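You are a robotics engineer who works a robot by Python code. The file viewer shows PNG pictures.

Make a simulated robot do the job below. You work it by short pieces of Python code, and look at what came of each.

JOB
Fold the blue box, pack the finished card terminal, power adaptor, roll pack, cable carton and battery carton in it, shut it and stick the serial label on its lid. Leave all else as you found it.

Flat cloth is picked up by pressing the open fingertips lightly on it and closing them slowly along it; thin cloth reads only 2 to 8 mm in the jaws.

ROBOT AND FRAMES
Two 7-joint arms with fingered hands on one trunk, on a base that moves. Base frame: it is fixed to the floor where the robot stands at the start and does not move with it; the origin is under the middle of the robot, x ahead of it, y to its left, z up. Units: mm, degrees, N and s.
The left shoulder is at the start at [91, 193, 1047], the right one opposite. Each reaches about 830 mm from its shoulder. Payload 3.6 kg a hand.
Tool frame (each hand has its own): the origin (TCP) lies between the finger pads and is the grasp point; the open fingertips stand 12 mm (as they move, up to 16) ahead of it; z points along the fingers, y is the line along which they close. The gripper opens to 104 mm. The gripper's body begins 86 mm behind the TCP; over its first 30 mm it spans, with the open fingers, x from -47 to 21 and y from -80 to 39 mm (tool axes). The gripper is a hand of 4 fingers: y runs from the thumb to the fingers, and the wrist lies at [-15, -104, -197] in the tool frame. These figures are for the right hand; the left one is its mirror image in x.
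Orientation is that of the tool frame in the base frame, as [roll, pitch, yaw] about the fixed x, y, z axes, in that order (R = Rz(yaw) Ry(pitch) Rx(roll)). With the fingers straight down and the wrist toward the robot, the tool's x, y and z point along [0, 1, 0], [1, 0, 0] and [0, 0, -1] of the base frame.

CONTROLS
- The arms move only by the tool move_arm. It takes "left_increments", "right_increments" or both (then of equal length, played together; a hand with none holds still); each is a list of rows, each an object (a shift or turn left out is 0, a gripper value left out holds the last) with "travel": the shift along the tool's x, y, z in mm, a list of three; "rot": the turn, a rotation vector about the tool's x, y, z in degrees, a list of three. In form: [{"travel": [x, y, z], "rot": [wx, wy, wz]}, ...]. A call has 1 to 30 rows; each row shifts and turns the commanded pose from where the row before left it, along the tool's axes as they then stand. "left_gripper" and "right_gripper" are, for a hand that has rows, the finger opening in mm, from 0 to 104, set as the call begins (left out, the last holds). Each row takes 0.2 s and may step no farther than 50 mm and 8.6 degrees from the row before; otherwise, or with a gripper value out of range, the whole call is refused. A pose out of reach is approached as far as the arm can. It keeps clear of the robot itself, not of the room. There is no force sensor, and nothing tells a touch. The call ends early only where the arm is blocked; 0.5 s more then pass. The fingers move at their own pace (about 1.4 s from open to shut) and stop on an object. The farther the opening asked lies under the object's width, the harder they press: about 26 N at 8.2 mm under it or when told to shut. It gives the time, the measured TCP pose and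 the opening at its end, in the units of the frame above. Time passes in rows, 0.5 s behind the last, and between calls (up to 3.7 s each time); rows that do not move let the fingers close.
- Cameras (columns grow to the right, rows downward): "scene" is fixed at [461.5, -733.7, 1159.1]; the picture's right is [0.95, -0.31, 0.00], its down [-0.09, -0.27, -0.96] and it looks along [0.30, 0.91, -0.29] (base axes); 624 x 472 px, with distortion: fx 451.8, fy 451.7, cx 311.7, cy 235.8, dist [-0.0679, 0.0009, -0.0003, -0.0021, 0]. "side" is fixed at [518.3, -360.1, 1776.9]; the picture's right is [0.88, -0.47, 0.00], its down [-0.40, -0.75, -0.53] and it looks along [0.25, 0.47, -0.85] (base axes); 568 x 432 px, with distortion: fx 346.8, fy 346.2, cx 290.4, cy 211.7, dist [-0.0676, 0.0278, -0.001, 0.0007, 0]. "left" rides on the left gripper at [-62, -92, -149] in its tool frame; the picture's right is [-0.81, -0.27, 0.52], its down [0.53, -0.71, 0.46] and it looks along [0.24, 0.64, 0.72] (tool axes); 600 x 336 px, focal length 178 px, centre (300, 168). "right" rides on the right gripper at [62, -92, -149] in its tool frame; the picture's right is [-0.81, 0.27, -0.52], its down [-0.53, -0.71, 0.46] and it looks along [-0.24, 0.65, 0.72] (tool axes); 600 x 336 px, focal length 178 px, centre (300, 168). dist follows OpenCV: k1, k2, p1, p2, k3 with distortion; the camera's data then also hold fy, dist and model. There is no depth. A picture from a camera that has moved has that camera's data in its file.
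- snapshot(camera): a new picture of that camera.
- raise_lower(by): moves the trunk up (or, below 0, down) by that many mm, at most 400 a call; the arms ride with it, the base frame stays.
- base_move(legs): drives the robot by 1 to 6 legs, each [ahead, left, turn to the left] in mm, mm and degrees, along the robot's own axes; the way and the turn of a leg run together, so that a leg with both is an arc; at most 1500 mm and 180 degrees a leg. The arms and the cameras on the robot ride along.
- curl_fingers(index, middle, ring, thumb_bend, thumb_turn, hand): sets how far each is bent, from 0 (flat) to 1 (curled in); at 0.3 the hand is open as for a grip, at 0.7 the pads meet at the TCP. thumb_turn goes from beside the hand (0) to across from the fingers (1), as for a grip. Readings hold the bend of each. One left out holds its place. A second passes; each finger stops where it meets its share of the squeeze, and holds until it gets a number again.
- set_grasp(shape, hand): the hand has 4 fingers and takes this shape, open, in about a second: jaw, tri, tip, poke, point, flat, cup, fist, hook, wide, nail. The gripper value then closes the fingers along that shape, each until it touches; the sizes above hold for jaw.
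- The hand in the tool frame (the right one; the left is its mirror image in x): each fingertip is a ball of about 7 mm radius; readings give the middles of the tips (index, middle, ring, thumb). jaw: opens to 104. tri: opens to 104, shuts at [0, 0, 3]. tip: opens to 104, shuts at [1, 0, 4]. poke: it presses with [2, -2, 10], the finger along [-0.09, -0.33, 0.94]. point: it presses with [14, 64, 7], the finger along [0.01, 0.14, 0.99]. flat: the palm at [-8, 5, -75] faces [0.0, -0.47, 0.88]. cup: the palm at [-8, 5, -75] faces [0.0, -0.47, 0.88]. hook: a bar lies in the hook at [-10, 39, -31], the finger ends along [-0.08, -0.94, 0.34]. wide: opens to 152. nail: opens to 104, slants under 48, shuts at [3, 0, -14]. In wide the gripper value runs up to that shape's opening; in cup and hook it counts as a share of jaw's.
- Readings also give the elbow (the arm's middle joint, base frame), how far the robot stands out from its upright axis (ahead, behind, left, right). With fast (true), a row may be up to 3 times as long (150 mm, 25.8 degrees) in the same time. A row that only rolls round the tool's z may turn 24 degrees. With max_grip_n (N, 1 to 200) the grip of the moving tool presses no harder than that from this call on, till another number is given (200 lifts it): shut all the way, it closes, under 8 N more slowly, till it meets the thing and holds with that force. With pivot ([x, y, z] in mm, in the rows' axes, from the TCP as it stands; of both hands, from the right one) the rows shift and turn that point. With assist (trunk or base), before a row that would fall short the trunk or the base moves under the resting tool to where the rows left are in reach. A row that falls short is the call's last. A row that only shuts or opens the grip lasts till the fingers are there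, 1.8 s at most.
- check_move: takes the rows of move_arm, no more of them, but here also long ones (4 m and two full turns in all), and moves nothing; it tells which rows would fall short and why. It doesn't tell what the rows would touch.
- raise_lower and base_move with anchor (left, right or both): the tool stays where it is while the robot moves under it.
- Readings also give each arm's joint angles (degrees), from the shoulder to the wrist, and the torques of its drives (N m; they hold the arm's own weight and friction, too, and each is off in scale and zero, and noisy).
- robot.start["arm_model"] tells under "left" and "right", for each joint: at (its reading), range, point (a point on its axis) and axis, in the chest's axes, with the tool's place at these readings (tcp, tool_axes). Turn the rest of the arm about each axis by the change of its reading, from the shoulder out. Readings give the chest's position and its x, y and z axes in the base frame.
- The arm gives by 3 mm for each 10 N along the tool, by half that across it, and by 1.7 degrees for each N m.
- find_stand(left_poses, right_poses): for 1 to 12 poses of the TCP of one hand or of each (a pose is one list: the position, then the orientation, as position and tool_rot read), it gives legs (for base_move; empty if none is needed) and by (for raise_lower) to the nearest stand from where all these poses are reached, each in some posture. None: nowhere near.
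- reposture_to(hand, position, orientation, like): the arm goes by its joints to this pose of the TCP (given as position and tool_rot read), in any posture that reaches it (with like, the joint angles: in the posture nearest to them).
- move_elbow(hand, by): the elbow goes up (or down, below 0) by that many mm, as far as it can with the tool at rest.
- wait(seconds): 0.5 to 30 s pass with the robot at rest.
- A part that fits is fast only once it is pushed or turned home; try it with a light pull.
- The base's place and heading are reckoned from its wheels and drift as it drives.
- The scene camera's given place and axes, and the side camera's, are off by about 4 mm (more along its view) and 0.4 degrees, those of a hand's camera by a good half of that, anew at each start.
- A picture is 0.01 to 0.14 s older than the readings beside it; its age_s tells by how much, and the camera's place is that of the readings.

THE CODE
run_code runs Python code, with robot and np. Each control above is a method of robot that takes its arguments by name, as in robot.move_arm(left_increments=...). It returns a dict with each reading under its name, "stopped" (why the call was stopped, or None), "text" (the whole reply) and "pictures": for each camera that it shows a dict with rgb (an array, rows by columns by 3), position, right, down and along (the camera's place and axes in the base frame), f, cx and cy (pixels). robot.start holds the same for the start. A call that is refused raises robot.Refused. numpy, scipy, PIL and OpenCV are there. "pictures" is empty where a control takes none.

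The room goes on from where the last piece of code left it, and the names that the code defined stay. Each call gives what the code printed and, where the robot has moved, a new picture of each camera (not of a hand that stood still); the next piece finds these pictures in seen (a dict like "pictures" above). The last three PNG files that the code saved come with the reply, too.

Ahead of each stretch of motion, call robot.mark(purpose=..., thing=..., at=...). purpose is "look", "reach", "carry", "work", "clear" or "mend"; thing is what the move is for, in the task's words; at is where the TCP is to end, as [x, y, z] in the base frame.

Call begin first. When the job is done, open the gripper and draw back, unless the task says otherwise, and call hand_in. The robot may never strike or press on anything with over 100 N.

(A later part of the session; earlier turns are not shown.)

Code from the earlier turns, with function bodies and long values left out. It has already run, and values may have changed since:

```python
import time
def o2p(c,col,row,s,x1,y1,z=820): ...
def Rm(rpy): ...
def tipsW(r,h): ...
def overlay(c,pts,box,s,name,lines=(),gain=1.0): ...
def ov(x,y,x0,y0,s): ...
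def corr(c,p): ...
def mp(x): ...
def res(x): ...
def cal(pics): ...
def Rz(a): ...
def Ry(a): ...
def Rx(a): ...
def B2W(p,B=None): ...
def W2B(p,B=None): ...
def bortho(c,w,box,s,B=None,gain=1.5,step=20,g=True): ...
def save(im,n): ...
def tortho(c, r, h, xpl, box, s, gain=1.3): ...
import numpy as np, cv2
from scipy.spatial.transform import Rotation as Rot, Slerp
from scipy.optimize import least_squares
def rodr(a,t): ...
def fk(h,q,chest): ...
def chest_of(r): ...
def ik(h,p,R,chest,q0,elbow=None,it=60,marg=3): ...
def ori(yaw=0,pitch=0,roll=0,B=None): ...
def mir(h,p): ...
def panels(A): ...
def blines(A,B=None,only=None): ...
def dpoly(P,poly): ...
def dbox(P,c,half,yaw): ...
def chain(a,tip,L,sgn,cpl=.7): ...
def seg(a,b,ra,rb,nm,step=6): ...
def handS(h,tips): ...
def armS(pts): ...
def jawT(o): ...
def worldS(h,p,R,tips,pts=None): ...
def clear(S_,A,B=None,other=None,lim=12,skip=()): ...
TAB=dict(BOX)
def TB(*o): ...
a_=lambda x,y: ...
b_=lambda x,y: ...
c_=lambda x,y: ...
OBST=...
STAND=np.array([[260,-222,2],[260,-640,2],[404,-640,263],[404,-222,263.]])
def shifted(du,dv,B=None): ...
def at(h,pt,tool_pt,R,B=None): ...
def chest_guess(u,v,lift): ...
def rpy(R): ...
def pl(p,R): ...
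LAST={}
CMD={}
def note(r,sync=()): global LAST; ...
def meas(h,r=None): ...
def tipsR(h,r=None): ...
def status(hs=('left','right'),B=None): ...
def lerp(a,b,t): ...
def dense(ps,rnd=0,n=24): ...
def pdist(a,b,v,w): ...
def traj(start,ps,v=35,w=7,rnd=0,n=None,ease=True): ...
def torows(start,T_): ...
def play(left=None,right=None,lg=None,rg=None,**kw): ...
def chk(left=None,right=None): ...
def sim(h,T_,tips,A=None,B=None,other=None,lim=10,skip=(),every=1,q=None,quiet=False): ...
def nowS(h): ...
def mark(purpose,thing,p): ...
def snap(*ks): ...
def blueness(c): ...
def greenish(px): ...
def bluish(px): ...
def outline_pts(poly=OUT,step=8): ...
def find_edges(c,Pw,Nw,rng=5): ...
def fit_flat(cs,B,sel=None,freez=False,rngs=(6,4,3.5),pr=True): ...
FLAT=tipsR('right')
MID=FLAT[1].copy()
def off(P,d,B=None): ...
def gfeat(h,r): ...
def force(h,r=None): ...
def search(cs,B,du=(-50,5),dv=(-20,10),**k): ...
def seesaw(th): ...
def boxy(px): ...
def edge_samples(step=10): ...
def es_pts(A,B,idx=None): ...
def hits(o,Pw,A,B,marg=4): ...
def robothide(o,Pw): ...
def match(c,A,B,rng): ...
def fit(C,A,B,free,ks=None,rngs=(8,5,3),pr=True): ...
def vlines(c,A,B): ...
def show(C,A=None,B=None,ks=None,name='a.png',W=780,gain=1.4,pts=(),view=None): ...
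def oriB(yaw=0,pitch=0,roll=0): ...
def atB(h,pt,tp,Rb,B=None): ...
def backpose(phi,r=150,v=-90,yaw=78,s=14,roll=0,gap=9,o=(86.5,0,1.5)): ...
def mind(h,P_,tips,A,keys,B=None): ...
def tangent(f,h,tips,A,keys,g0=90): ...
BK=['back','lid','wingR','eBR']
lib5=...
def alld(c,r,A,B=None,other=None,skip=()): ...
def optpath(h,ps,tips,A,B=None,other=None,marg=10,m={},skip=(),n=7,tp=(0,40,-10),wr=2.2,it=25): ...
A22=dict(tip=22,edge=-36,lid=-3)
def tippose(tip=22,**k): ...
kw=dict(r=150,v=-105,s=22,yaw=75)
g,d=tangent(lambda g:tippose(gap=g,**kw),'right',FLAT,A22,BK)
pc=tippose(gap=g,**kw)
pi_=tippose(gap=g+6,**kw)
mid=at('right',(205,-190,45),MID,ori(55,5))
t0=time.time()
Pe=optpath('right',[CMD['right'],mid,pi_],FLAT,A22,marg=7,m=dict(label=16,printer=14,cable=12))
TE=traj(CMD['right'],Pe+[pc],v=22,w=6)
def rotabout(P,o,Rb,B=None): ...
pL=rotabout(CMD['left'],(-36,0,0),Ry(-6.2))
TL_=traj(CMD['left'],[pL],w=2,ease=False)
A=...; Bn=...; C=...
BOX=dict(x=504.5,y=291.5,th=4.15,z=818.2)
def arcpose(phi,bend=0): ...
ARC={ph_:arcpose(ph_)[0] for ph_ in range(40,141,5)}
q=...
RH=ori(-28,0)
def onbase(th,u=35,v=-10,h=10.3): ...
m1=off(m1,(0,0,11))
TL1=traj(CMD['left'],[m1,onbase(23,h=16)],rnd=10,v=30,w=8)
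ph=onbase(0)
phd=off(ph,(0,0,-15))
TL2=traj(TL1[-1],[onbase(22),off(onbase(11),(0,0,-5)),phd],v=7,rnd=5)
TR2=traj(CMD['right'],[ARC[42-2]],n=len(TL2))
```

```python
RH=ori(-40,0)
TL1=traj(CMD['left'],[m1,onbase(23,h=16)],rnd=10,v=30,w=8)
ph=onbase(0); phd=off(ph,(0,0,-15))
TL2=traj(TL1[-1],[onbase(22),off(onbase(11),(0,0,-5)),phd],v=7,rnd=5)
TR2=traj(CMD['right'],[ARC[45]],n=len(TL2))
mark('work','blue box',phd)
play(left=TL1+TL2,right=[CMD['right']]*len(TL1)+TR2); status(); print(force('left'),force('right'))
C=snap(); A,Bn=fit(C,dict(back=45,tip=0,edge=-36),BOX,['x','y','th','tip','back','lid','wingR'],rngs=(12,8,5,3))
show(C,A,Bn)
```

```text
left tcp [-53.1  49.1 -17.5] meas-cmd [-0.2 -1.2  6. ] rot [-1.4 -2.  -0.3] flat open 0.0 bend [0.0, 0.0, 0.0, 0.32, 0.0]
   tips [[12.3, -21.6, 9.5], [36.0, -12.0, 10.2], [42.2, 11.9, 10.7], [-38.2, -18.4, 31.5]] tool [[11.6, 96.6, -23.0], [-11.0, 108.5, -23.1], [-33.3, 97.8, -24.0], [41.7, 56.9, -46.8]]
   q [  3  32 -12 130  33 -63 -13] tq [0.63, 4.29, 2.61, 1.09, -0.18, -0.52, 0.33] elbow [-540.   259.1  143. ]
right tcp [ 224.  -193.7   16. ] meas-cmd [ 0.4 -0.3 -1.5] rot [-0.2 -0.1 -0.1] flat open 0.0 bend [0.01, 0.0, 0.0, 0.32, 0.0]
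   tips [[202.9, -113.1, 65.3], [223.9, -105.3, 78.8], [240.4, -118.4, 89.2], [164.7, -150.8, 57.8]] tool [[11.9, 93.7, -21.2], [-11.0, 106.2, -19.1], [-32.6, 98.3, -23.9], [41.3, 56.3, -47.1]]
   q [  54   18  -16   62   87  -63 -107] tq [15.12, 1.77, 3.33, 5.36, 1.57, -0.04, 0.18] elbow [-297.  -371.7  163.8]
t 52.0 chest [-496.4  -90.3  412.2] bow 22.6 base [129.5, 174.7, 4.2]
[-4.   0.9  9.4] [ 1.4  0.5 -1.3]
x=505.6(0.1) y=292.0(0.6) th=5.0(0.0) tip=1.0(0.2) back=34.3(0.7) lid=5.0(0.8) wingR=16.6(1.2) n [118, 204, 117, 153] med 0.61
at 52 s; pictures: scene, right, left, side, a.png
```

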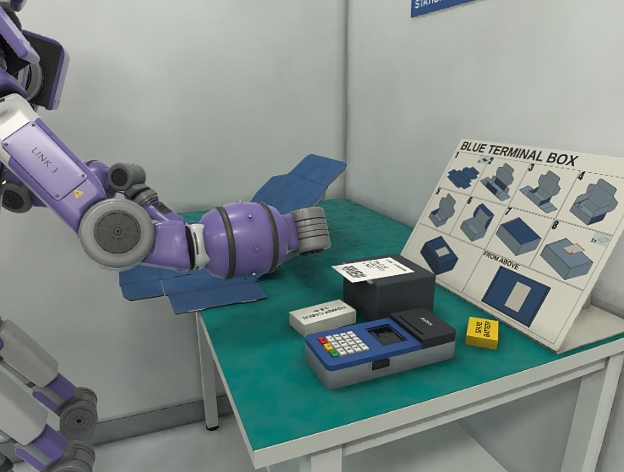

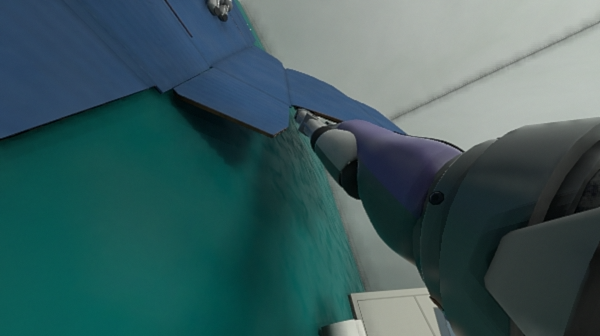

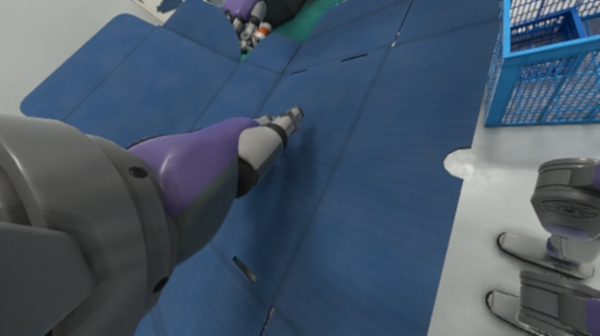

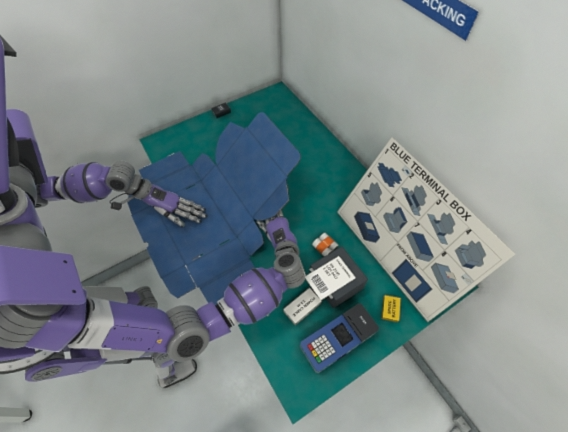

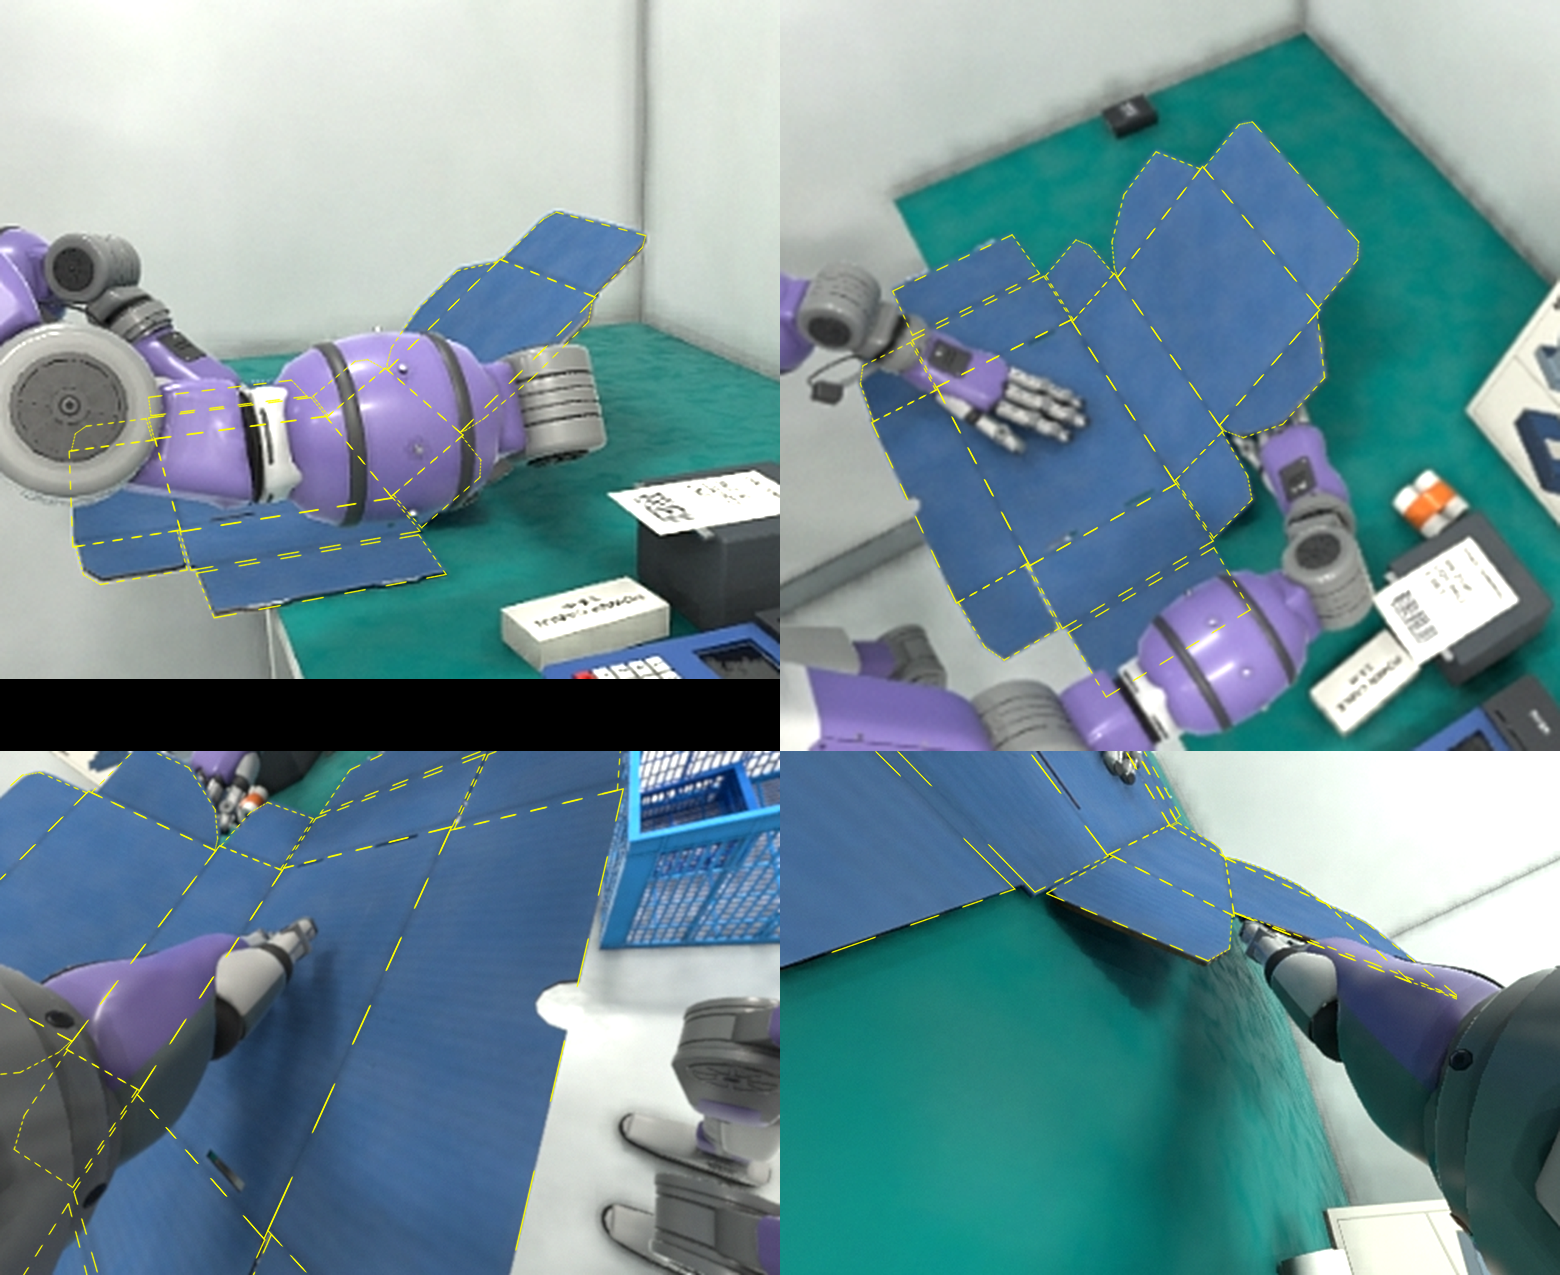

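```python
BOX=dict(x=505.6,y=292.0,th=5.0,z=818.2)
ARC={ph_:arcpose(ph_)[0] for ph_ in range(45,141,5)}
T=traj(CMD['right'],[ARC[k] for k in range(50,111,5)],v=16,w=5)
mark('work','blue box',T[-1])
play(left=traj(CMD['left'],[off(CMD['left'],(0,0,-3))],v=2,ease=False),right=T); status(); print(force('left'),force('right'))
C=snap(); A,Bn=fit(C,dict(back=105,lid=4,wingR=5,tip=0,edge=-36),BOX,['x','y','th','tip','back','lid','wingR'],rngs=(12,8,5,3))
show(C,A,Bn)
```

```text
left tcp [-50.8  48.1 -18.1] meas-cmd [ 2.5 -2.6  8.4] rot [-1.9 -2.7 -0.1] flat open 0.0 bend [0.0, 0.0, 0.01, 0.32, 0.0]
   tips [[13.0, -22.2, 11.4], [35.9, -12.5, 9.4], [42.2, 10.6, 11.0], [-37.4, -19.0, 31.7]] tool [[11.2, 95.8, -24.1], [-11.1, 106.6, -21.3], [-32.7, 96.3, -23.4], [41.7, 56.9, -46.8]]
   q [  3  32 -11 130  34 -61 -13] tq [-2.03, 4.94, 0.71, -0.63, -0.36, -1.9, 0.26] elbow [-538.2  260.4  142.7]
right tcp [ 133.5 -154.4  120.1] meas-cmd [ 1.8 -2.5  1.4] rot [-0.1 -0.4  0.5] flat open 95.9 bend [0.0, 0.0, 0.0, 0.32, 0.0]
   tips [[68.7, -83.2, 148.6], [81.5, -73.0, 169.2], [92.3, -83.2, 187.4], [51.2, -129.0, 117.3]] tool [[12.8, 96.5, -25.0], [-11.0, 106.2, -19.1], [-32.6, 98.3, -23.9], [46.3, 54.8, -47.8]]
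   q [  34   21   -9   99   93  -63 -125] tq [8.02, -0.14, 0.59, 5.99, 2.15, -0.19, 0.53] elbow [-388.5 -390.7  124.6]
t 54.7 chest [-494.4  -92.3  414.1] bow 22.6 base [129.5, 174.8, 4.2]
[-1.6  0.8 14.1] [ 3.  -5.3 -1.5]
x=506.6(0.1) y=295.4(0.6) th=5.0(0.1) tip=0.4(0.1) back=113.5(0.3) lid=1.4(0.4) wingR=-20.6(1.7) n [169, 214, 97, 290] med 0.71
at 55 s; pictures: scene, right, side, a.png
```

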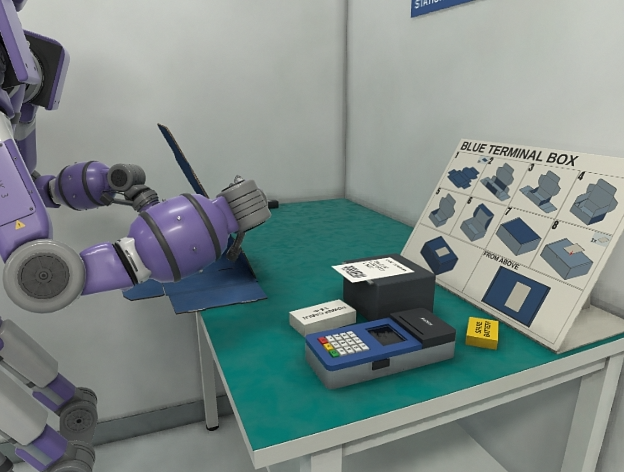

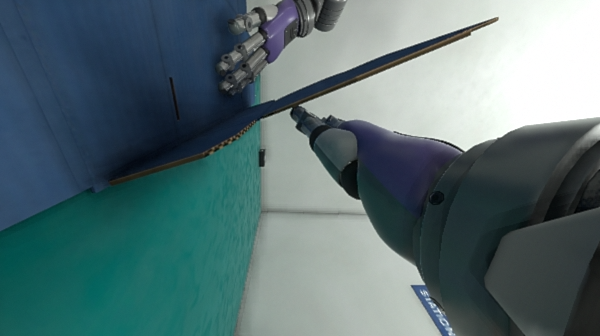

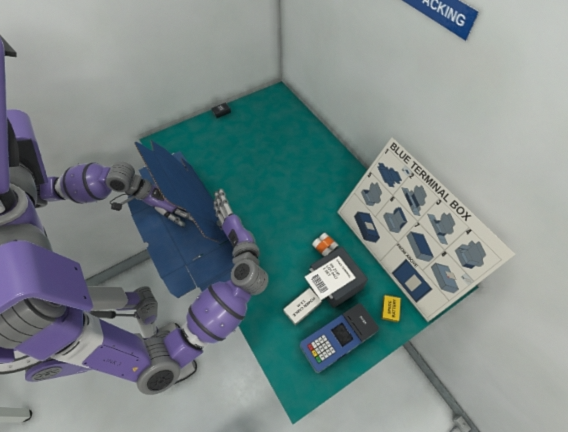

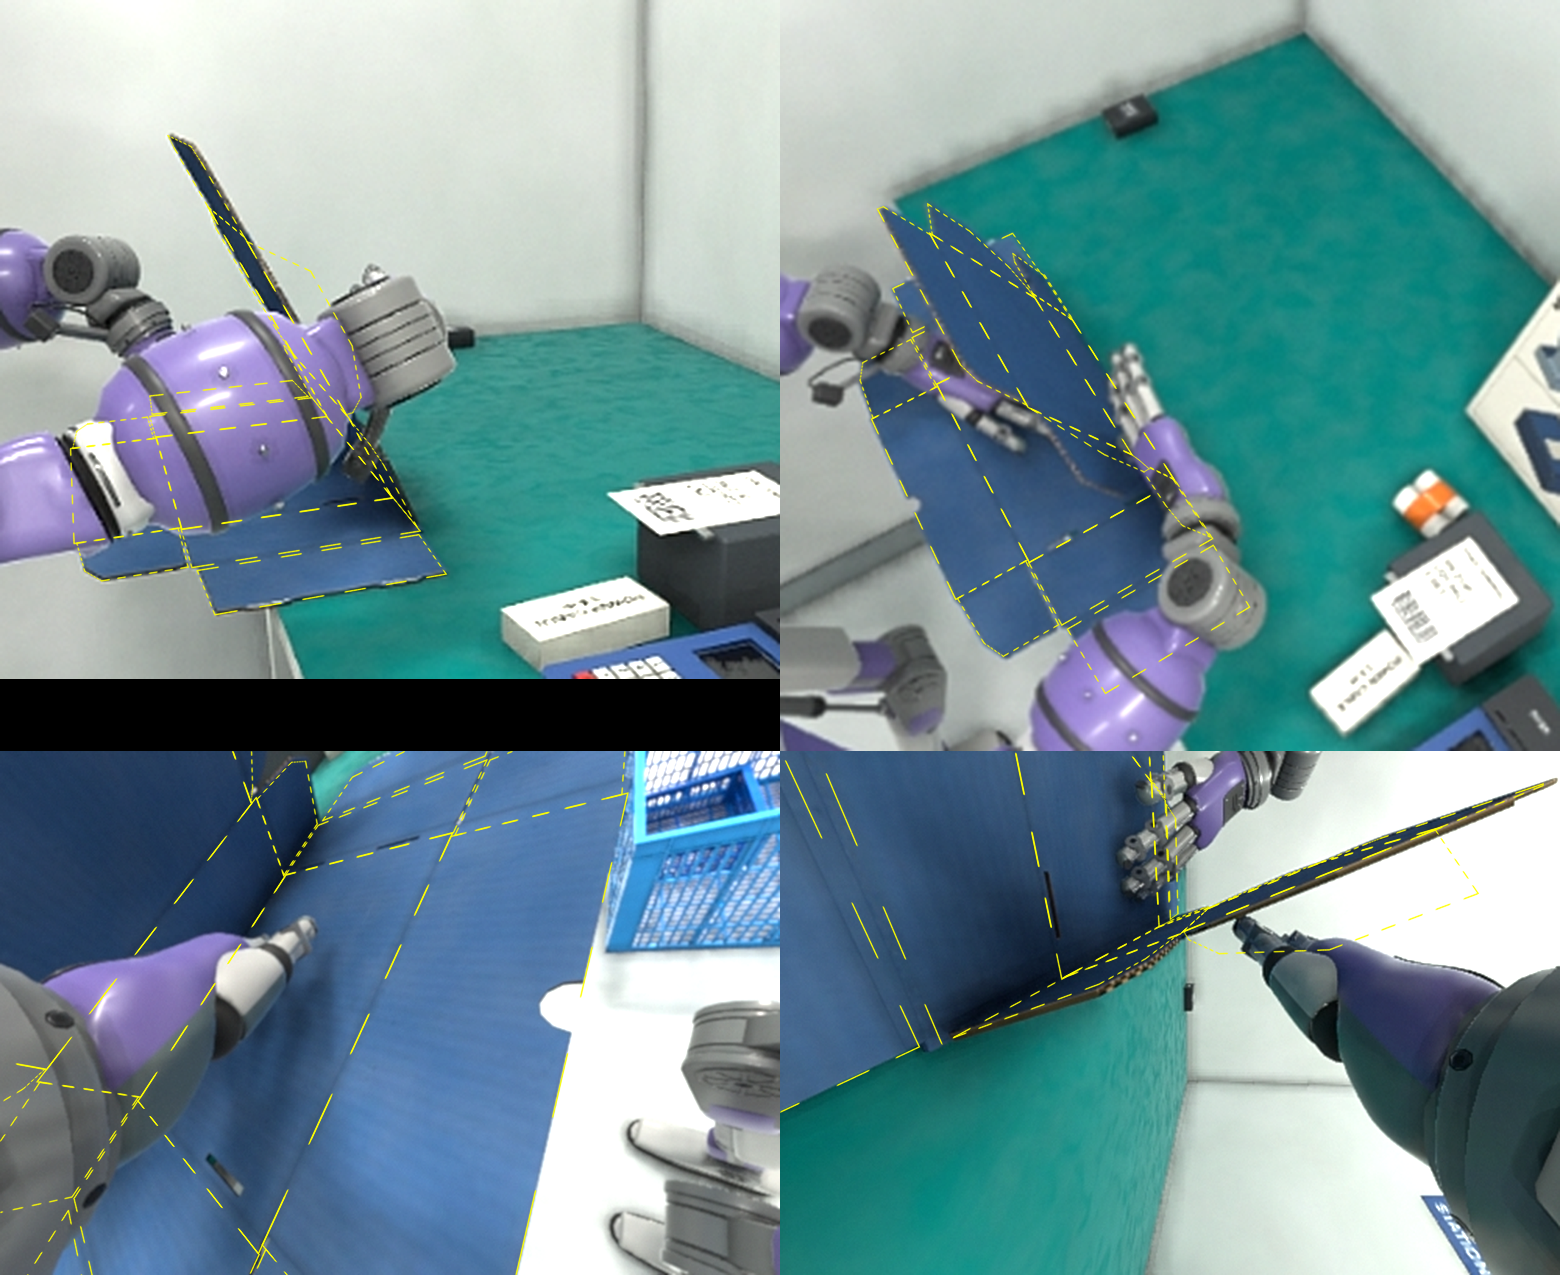

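```python
pb=off(ARC[80],(0,-20,-10))
mark('clear','blue box',pb)
play(right=traj(CMD['right'],[ARC[100],off(ARC[90],(0,-8,-4)),pb],v=16,w=5,rnd=10)); status(('right',))
C=snap()
res_=[]
for b0 in(80,90,100):
    res_.append(fit(C,dict(back=b0,lid=0,wingR=5),BOX,['x','y','th','back','lid','wingR'],rngs=(12,8,5,3)))
show(C,*res_[1])
```

```text
right tcp [ 191.  -184.3   76.9] meas-cmd [ 0.9  1.2 -0.3] rot [-0.1 -0.3 -0.2] flat open 95.9 bend [0.0, 0.0, 0.0, 0.32, 0.02]
   tips [[137.9, -111.0, 120.6], [155.8, -101.5, 137.4], [170.5, -112.2, 152.3], [117.2, -153.4, 99.9]] tool [[12.8, 96.5, -25.0], [-11.0, 106.2, -19.1], [-32.6, 98.3, -23.9], [39.0, 57.4, -46.0]]
   q [  48   20  -11   76   94  -69 -121] tq [11.36, 2.27, 2.95, 4.2, 0.81, -0.09, 0.1] elbow [-325.9 -383.7  151.3]
t 56.6 chest [-496.   -91.   412.9] bow 22.6 base [129.5, 174.8, 4.2]
x=503.0(0.3) y=294.1(0.5) th=5.3(0.1) back=75.4(0.3) lid=2.0(0.4) wingR=5.9(0.5) n [115, 256, 84, 254] med 0.77
x=502.8(0.2) y=294.6(0.5) th=5.4(0.1) back=74.9(0.3) lid=2.1(0.4) wingR=22.2(1.2) n [107, 242, 85, 196] med 0.73
x=506.6(0.1) y=295.2(0.5) th=5.2(0.1) back=100.5(0.5) lid=-2.7(0.8) wingR=1.0(20.0) n [53, 151, 103, 28] med 0.28
at 57 s; pictures: scene, right, side, a.png
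```

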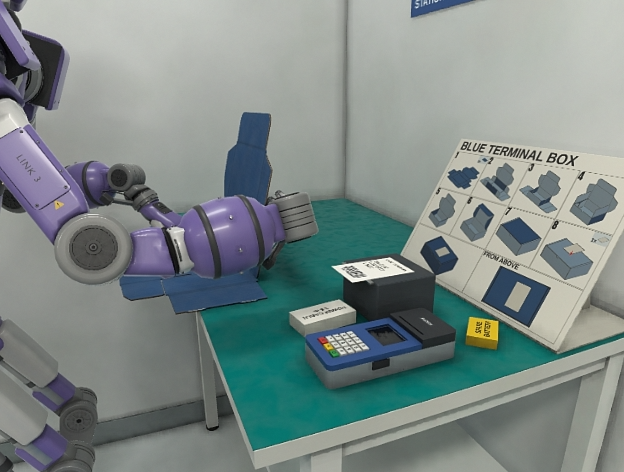

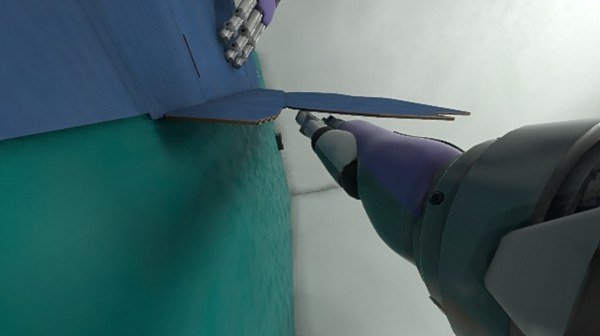

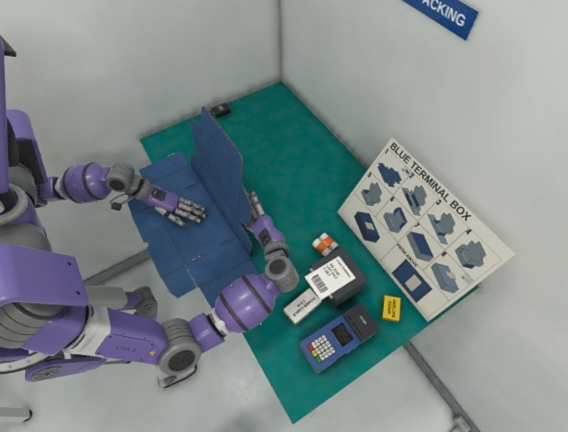

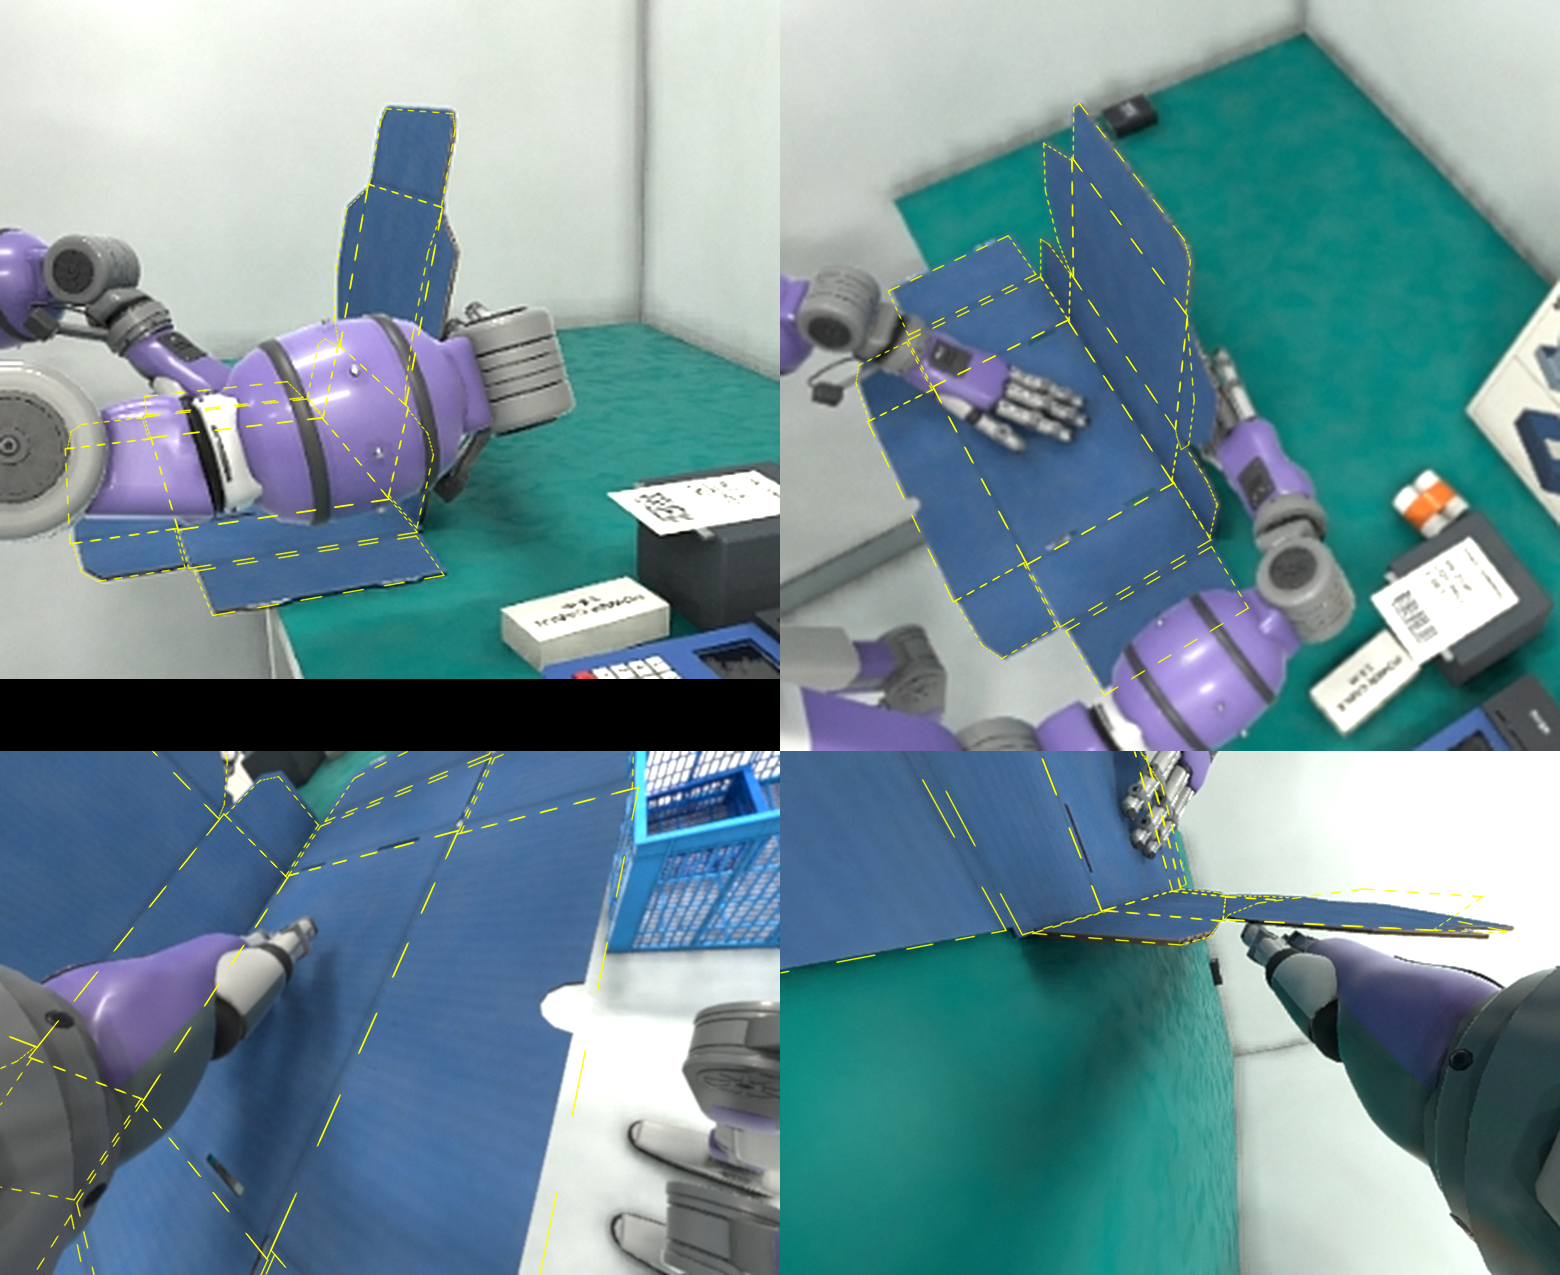

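```python
BOX=dict(x=505.5,y=293.0,th=5.1,z=818.2)
ARC={ph_:arcpose(ph_)[0] for ph_ in range(80,141,5)}
tipL=W2B(tipsW(LAST,'left')[1])
ax=Rz(-40)@[0,-1,0]
pL=rotabout(CMD['left'],tipL,Rot.from_rotvec(np.radians(19)*ax).as_matrix())
TL_=traj(CMD['left'],[pL],w=3.5)
TR_=traj(CMD['right'],[off(ARC[90],(0,-8,-4))]+[ARC[k] for k in range(100,136,5)],v=16,w=5,rnd=5)
pm=(pL[0]+meas('left')[0]-CMD['left'][0],pL[1])
q=sim('left',[pm],tipsR('left'),dict(back=137,lid=3),other=worldS('right',*ARC[135],FLAT),lim=35)
sim('right',[ARC[135]],FLAT,dict(back=137,lid=3,wingR=8),other=worldS('left',*pm,FLAT,fk('left',q,chest_of(LAST))[2]),lim=35)
chk(left=TL_,right=TR_); print(len(TL_),len(TR_))
```

```text
0 e0 [ -3  31 -11 119  47 -33 -31] base/middle3:-9 table/middle3:-6 front/thumb1:7 back/ring3:16 wingL/wrist:22 eFL/palm:24 lid/ring1:25 sideL/palm:25 tuck/wrist:28
0 e0 [  22   27  -11  110  101  -52 -144] wingR/thumb3:8 lid/thumb3:8
left check: every row is in reach
left fingertips at the last pose, as now bent (base frame): [[521.0, 269.0, 813.0], [544.0, 282.0, 812.0], [549.0, 305.0, 813.0], [468.0, 272.0, 821.0]]
right check: every row is in reach
right fingertips at the last pose, as now bent (base frame): [[519.0, 213.0, 950.0], [525.0, 224.0, 973.0], [532.0, 214.0, 994.0], [516.0, 168.0, 921.0]]
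7 11
at 57 s; pictures: scene, side
```

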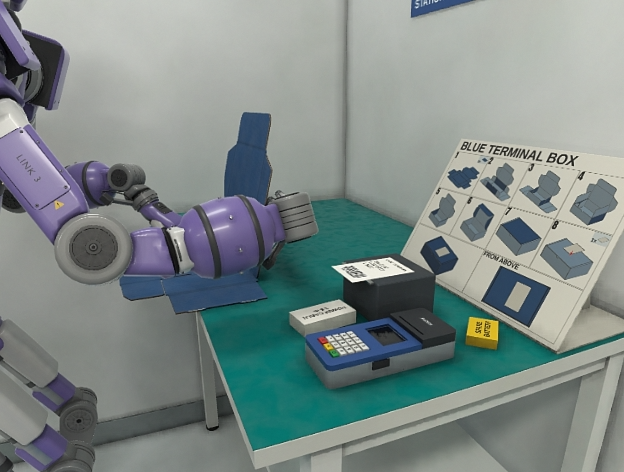

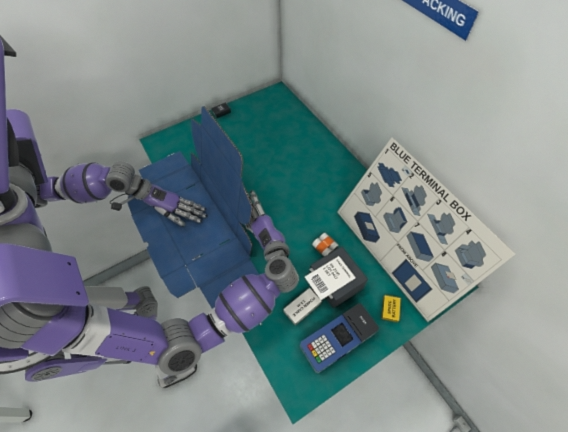

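```python
pL=rotabout(CMD['left'],tipL,Rot.from_rotvec(np.radians(17)*ax).as_matrix())
TL_=traj(CMD['left'],[pL],w=3.5)
TR_=traj(CMD['right'],[off(ARC[90],(0,-8,-4))]+[ARC[k] for k in range(100,131,5)],v=14,w=5,rnd=5)
mark('work','blue box',TR_[-1])
play(left=TL_,right=TR_); status(); print(force('left'),force('right'))
C=snap(); A,Bn=fit(C,dict(back=133,lid=1,wingR=5),BOX,['x','y','th','back','lid'],rngs=(12,8,5,3)); show(C,A,Bn,name='b.png',view=dict(scene=(50,70,360,340)))
pb=off(ARC[80],(4,-25,-12))
mark('clear','blue box',pb)
play(right=traj(CMD['right'],[ARC[120],ARC[110],ARC[100],off(ARC[90],(0,-8,-4)),pb],v=22,w=6,rnd=10))
C=snap()
res_=[fit(C,dict(back=b0,lid=0,wingR=5),BOX,['x','y','th','back','lid'],rngs=(12,8,5,3)) for b0 in(78,90)]
show(C,*res_[1])
```

```text
left tcp [-40.4  39.3 -45.6] meas-cmd [ 1.4 -0.8 11.5] rot [-2.1 -2.9  0.2] flat open 96.0 bend [0.01, 0.0, 0.0, 0.32, 0.0]
   tips [[11.8, -24.1, 12.2], [35.8, -13.2, 9.5], [43.6, 9.8, 12.4], [-40.1, -16.8, 17.8]] tool [[13.5, 96.1, -25.8], [-10.4, 105.5, -19.1], [-33.0, 97.9, -24.8], [41.7, 56.9, -46.8]]
   q [ -4  35 -13 120  46 -28 -28] tq [-1.52, 4.75, 1.16, -1.06, -0.4, -2.07, 0.29] elbow [-567.9  275.8  158.7]
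right tcp [  86.7 -155.7  120.7] meas-cmd [ 0.6 -4.2 -0.3] rot [-0.4 -0.4  0.8] flat open 95.9 bend [0.0, 0.0, 0.0, 0.7, 0.0]
   tips [[16.6, -85.6, 137.0], [25.6, -74.9, 159.4], [33.5, -84.7, 179.2], [7.5, -130.9, 108.8]] tool [[12.8, 96.5, -25.0], [-11.0, 106.2, -19.1], [-32.6, 98.3, -23.9], [41.1, 55.9, -47.1]]
   q [  24   21   -6  108   95  -62 -136] tq [6.31, -0.05, -0.78, 6.06, 2.45, -0.49, 0.62] elbow [-439.6 -391.1  112.6]
t 59.4 chest [-496.5  -91.3  413.7] bow 22.6 base [129.5, 174.7, 4.2]
[-3.2  1.5 14.8] [ 4.  -6.9 -2.1]
x=506.2(0.1) y=297.1(0.7) th=5.0(0.1) back=131.1(0.2) lid=3.2(0.3) n [189, 250, 98, 332] med 0.77
x=505.7(0.1) y=294.0(0.7) th=5.1(0.1) back=86.4(0.3) lid=-2.2(0.4) n [126, 271, 99, 205] med 0.78
x=505.7(0.1) y=294.2(0.7) th=5.1(0.1) back=86.6(0.3) lid=-2.5(0.4) n [126, 276, 100, 215] med 0.78
at 61 s; pictures: scene, right, left, side, b.png, a.png
```

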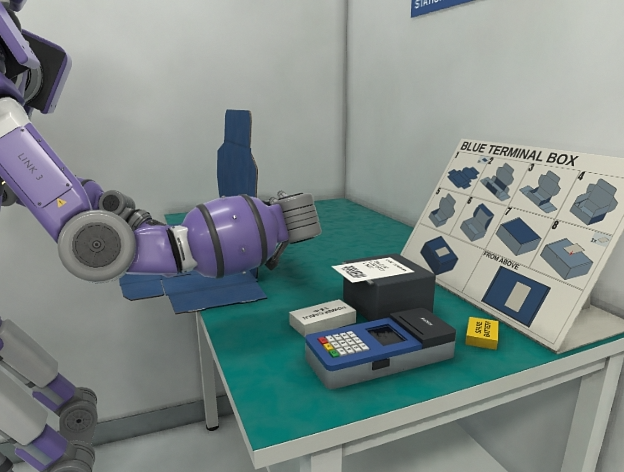

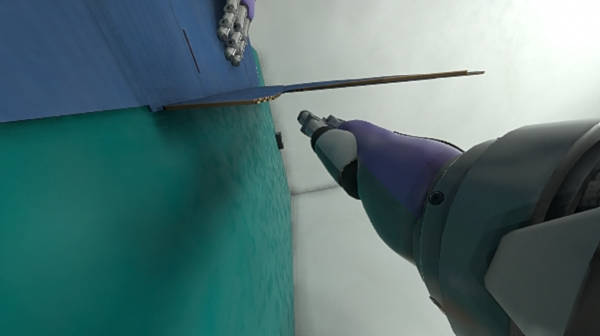

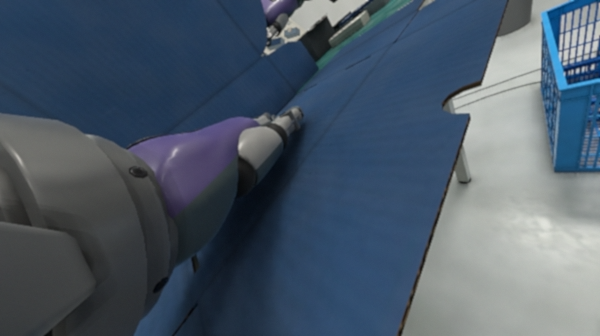

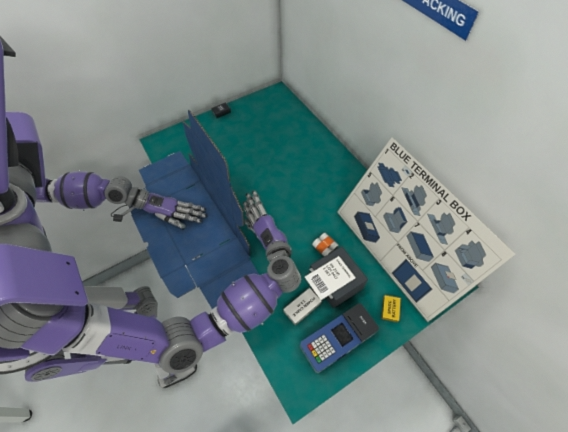

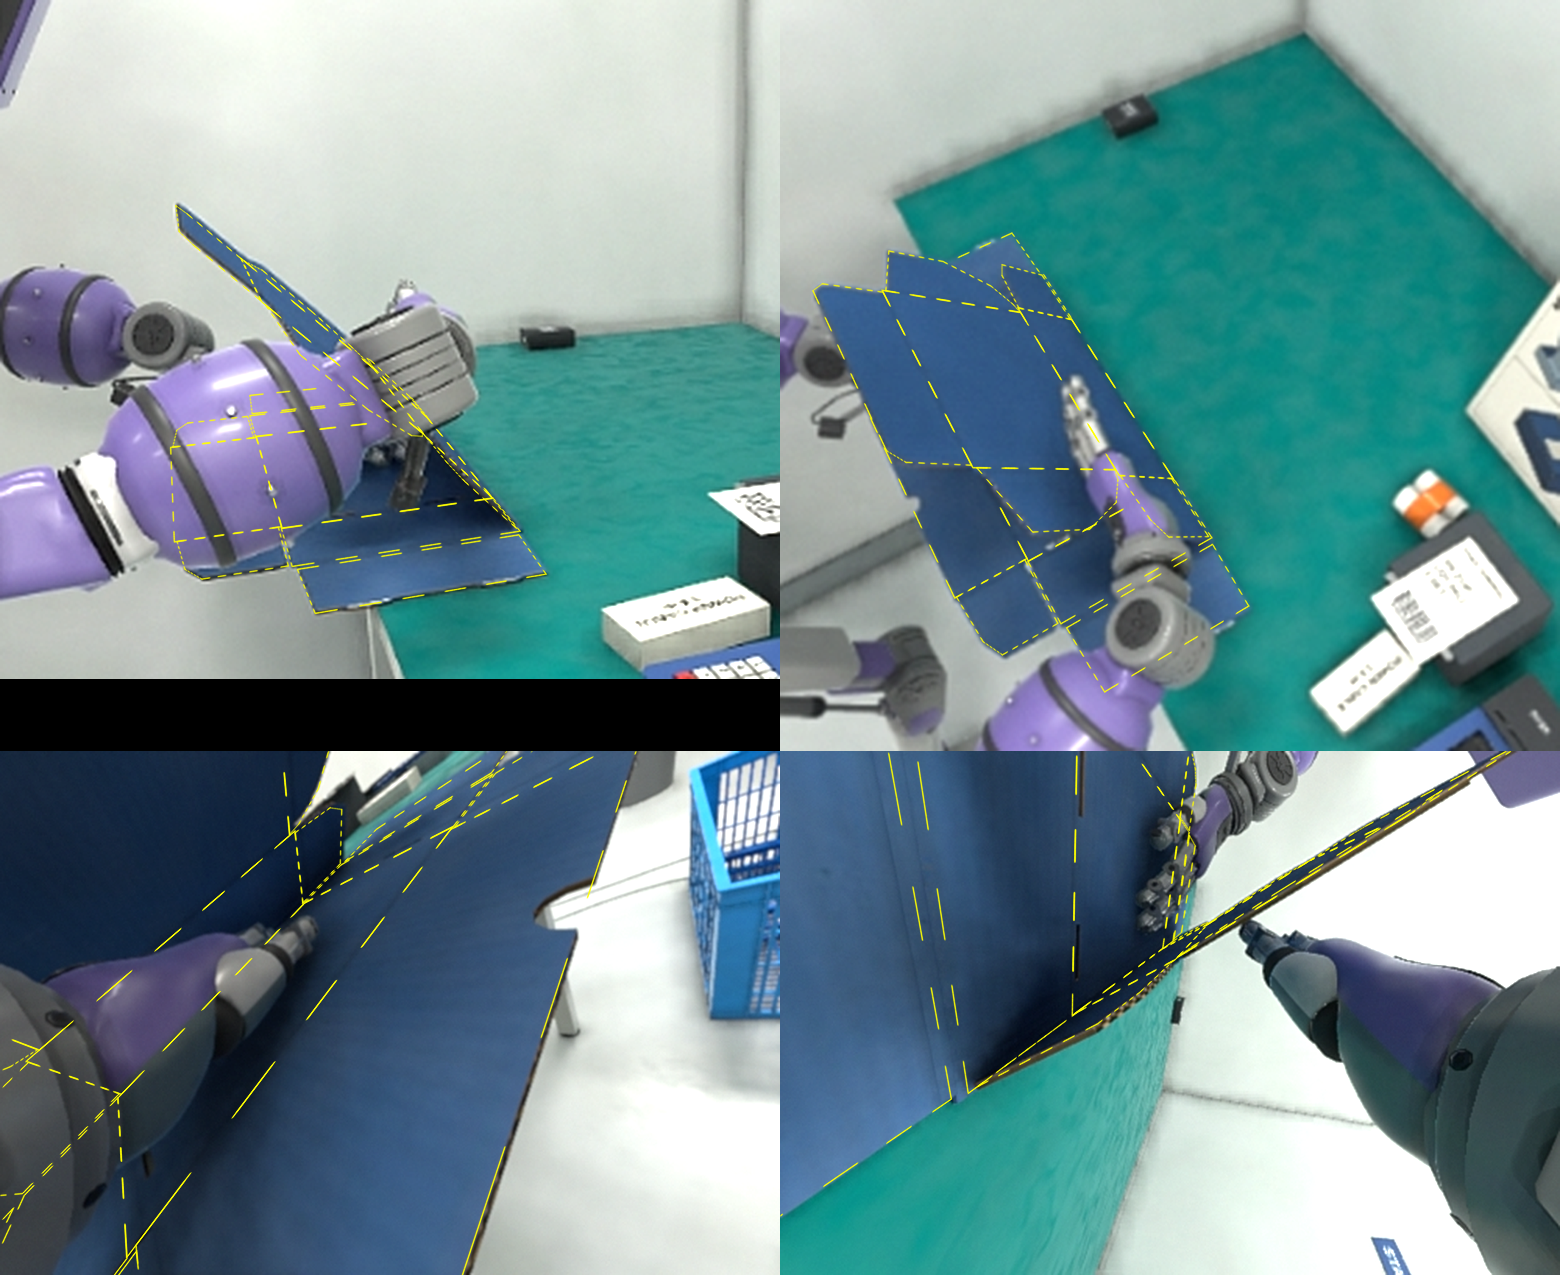

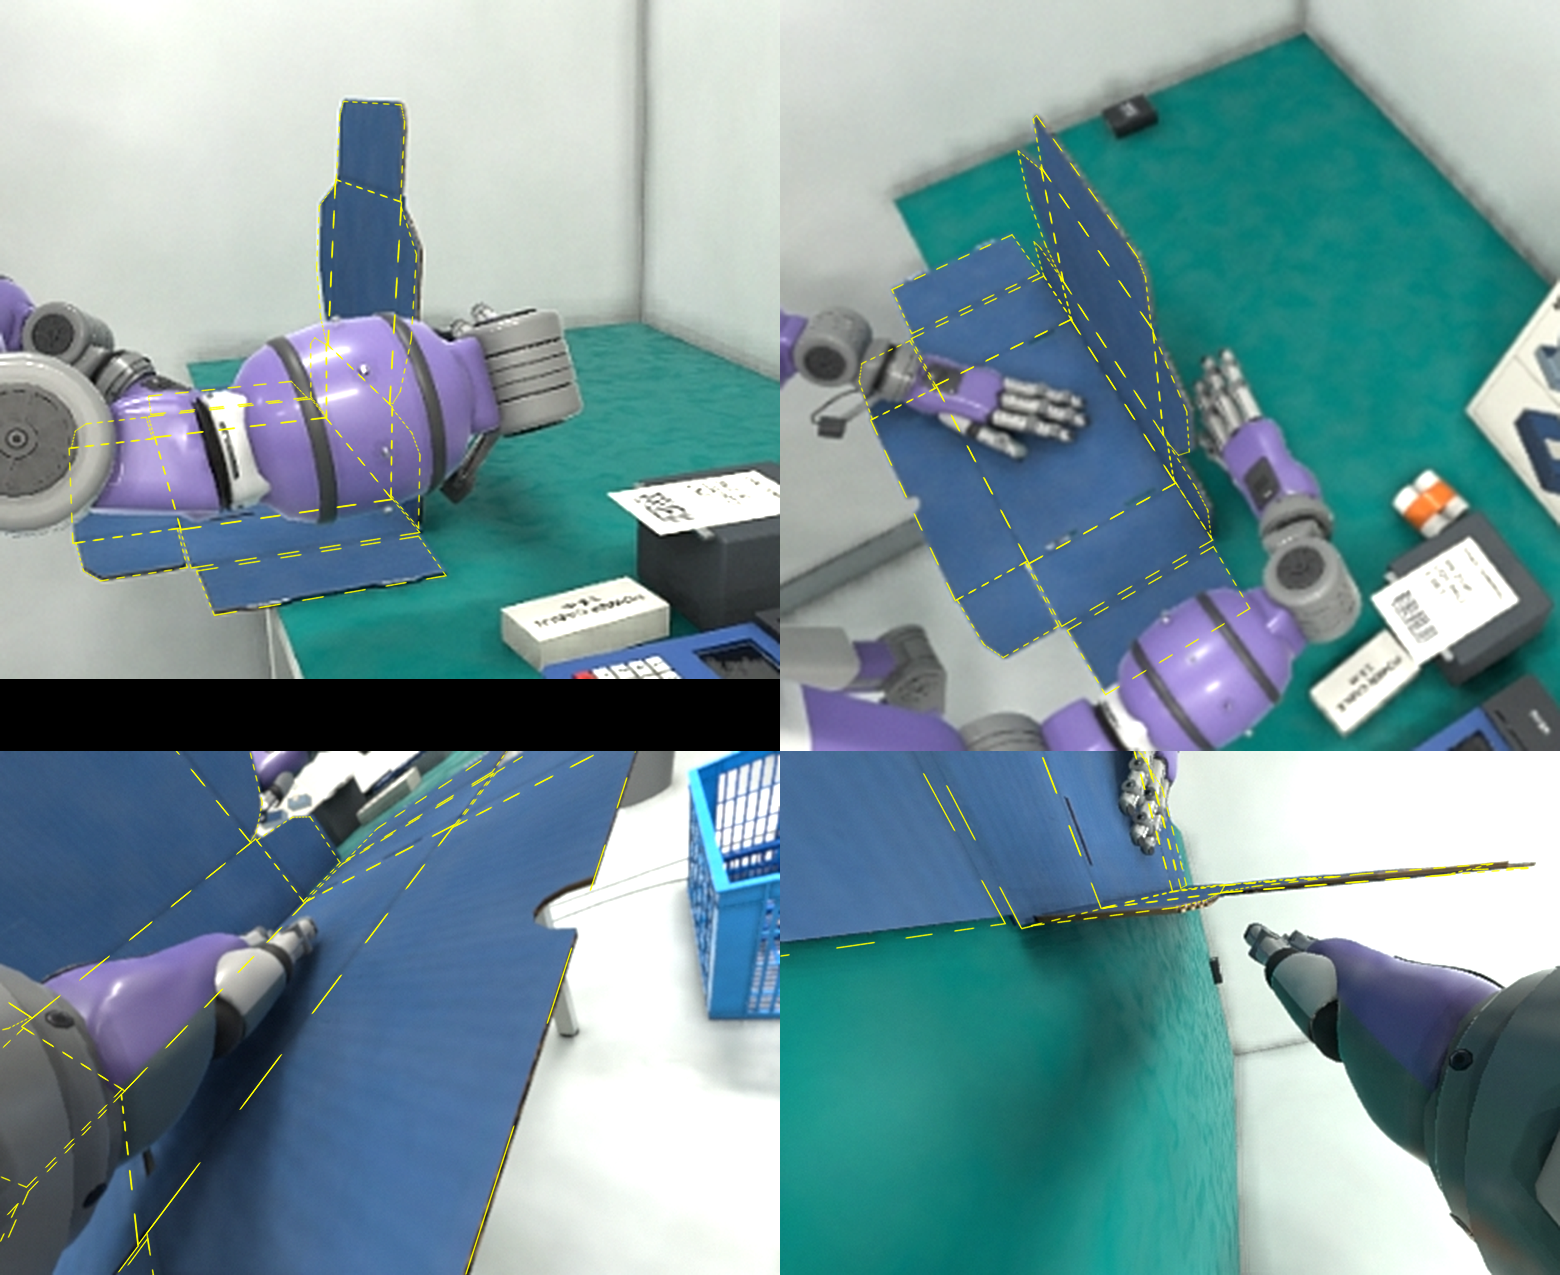

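```python
BOX=dict(x=505.7,y=293.0,th=5.1,z=818.2); AS=dict(back=86,lid=-2,wingR=3)
def earpose(h,fb,e,yaw,r=58,w=30,pitch=0,roll=0,A=None,tips=None,tp=None):
    """fb +1 back, -1 front; yaw is given for the right hand and mirrored"""
    s=1 if h=='left' else -1; key='e'+('B' if fb>0 else 'F')+('L' if s>0 else 'R')
    t=np.radians(e); d=np.array([-fb*np.sin(t),s*np.cos(t),0]); n=np.array([fb*np.cos(t),s*np.sin(t),0])
    A=dict(A or AS); A[key]=e; A['back' if fb>0 else 'front']=89
    f=lambda g:at(h,np.array([fb*87,s*129,w])+d*r+n*g,MID if tp is None else tp,ori(-s*yaw,pitch,-s*roll))
    g,dd=tangent(f,h,FLAT if tips is None else tips,A,[key],45)
    return f(g),A,dd
EB=[];q=None;oth=nowS('left')
for e in(-8,10,30,50,70,90,108,126):
    P_,A_,dd=earpose('right',1,e,np.interp(e,[0,50,126],[95,90,58]),r=np.interp(e,[0,60],[52,60])); EB.append(P_)
    print(e,W2B(P_[0]+P_[1]@MID),end=' '); q=sim('right',[P_],FLAT,A_,q=q,other=oth,lim=20)
Pe=optpath('right',[CMD['right'],EB[0]],FLAT,AS,marg=8,m=dict(label=20,printer=15),n=5)
T0=traj(CMD['right'],Pe,v=30); sim('right',T0,FLAT,AS,lim=15); chk(right=T0+EB[1:])
```

```text
-8 [ 126.6 -175.9   30. ] 0 e0 [ 60  23 -19  67  67 -96 -84] eBR/index2:0
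10 [ 104.2 -186.2   30. ] 0 e0 [ 54  25 -15  75  67 -98 -82] eBR/index3:0
30 [  76.7 -187.7   30. ] 0 e0 [ 47  27 -12  85  68 -98 -77] eBR/index3:0 sideR/middle3:20
50 [  50.4 -176.7   30. ] 0 e0 [ 40  28 -10  95  67 -97 -72] eBR/index3:0 sideR/middle3:20
70 [  33.6 -157.8   30. ] 0 e0 [ 31  28  -8 107  64 -92 -60] eBR/middle3:0 sideR/middle3:20
90 [  27.  -137.8   30. ] 0 e0 [ 25  27  -9 116  58 -87 -49] eBR/middle3:0 sideR/middle3:20
108 [  27.2 -118.9   30. ] 0 e0 [ 21  27 -12 122  51 -83 -38] eBR/middle3:0 base/middle3:20
126 [  33.3 -100.9   30. ] 0 e0 [ 20  26 -17 126  42 -80 -26] eBR/middle3:0 base/middle3:20
0 e0 [  50   24  -16   75   97  -67 -119] wingR/thumb3:15
1 e0 [  50   25  -16   76   92  -71 -111] wingR/thumb3:15
2 e0 [  51   25  -15   76   87  -75 -105] eBR/thumb3:10
3 e0 [  52   26  -15   76   83  -80 -100] eBR/thumb3:9
4 e0 [ 54  26 -15  75  80 -84 -95] eBR/thumb3:9
5 e0 [ 55  25 -16  74  76 -89 -91] eBR/thumb3:8
6 e0 [ 57  25 -17  71  72 -92 -88] eBR/thumb3:8
7 e0 [ 59  24 -18  68  68 -95 -85] eBR/index2:9
8 e0 [ 59  23 -18  67  67 -96 -85] eBR/index2:8
right check: every row is in reach
right fingertips at the last pose, as now bent (base frame): [[524.0, 197.0, 854.0], [549.0, 195.0, 848.0], [565.0, 178.0, 853.0], [483.0, 174.0, 876.0]]
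at 61 s; pictures: scene, side
```

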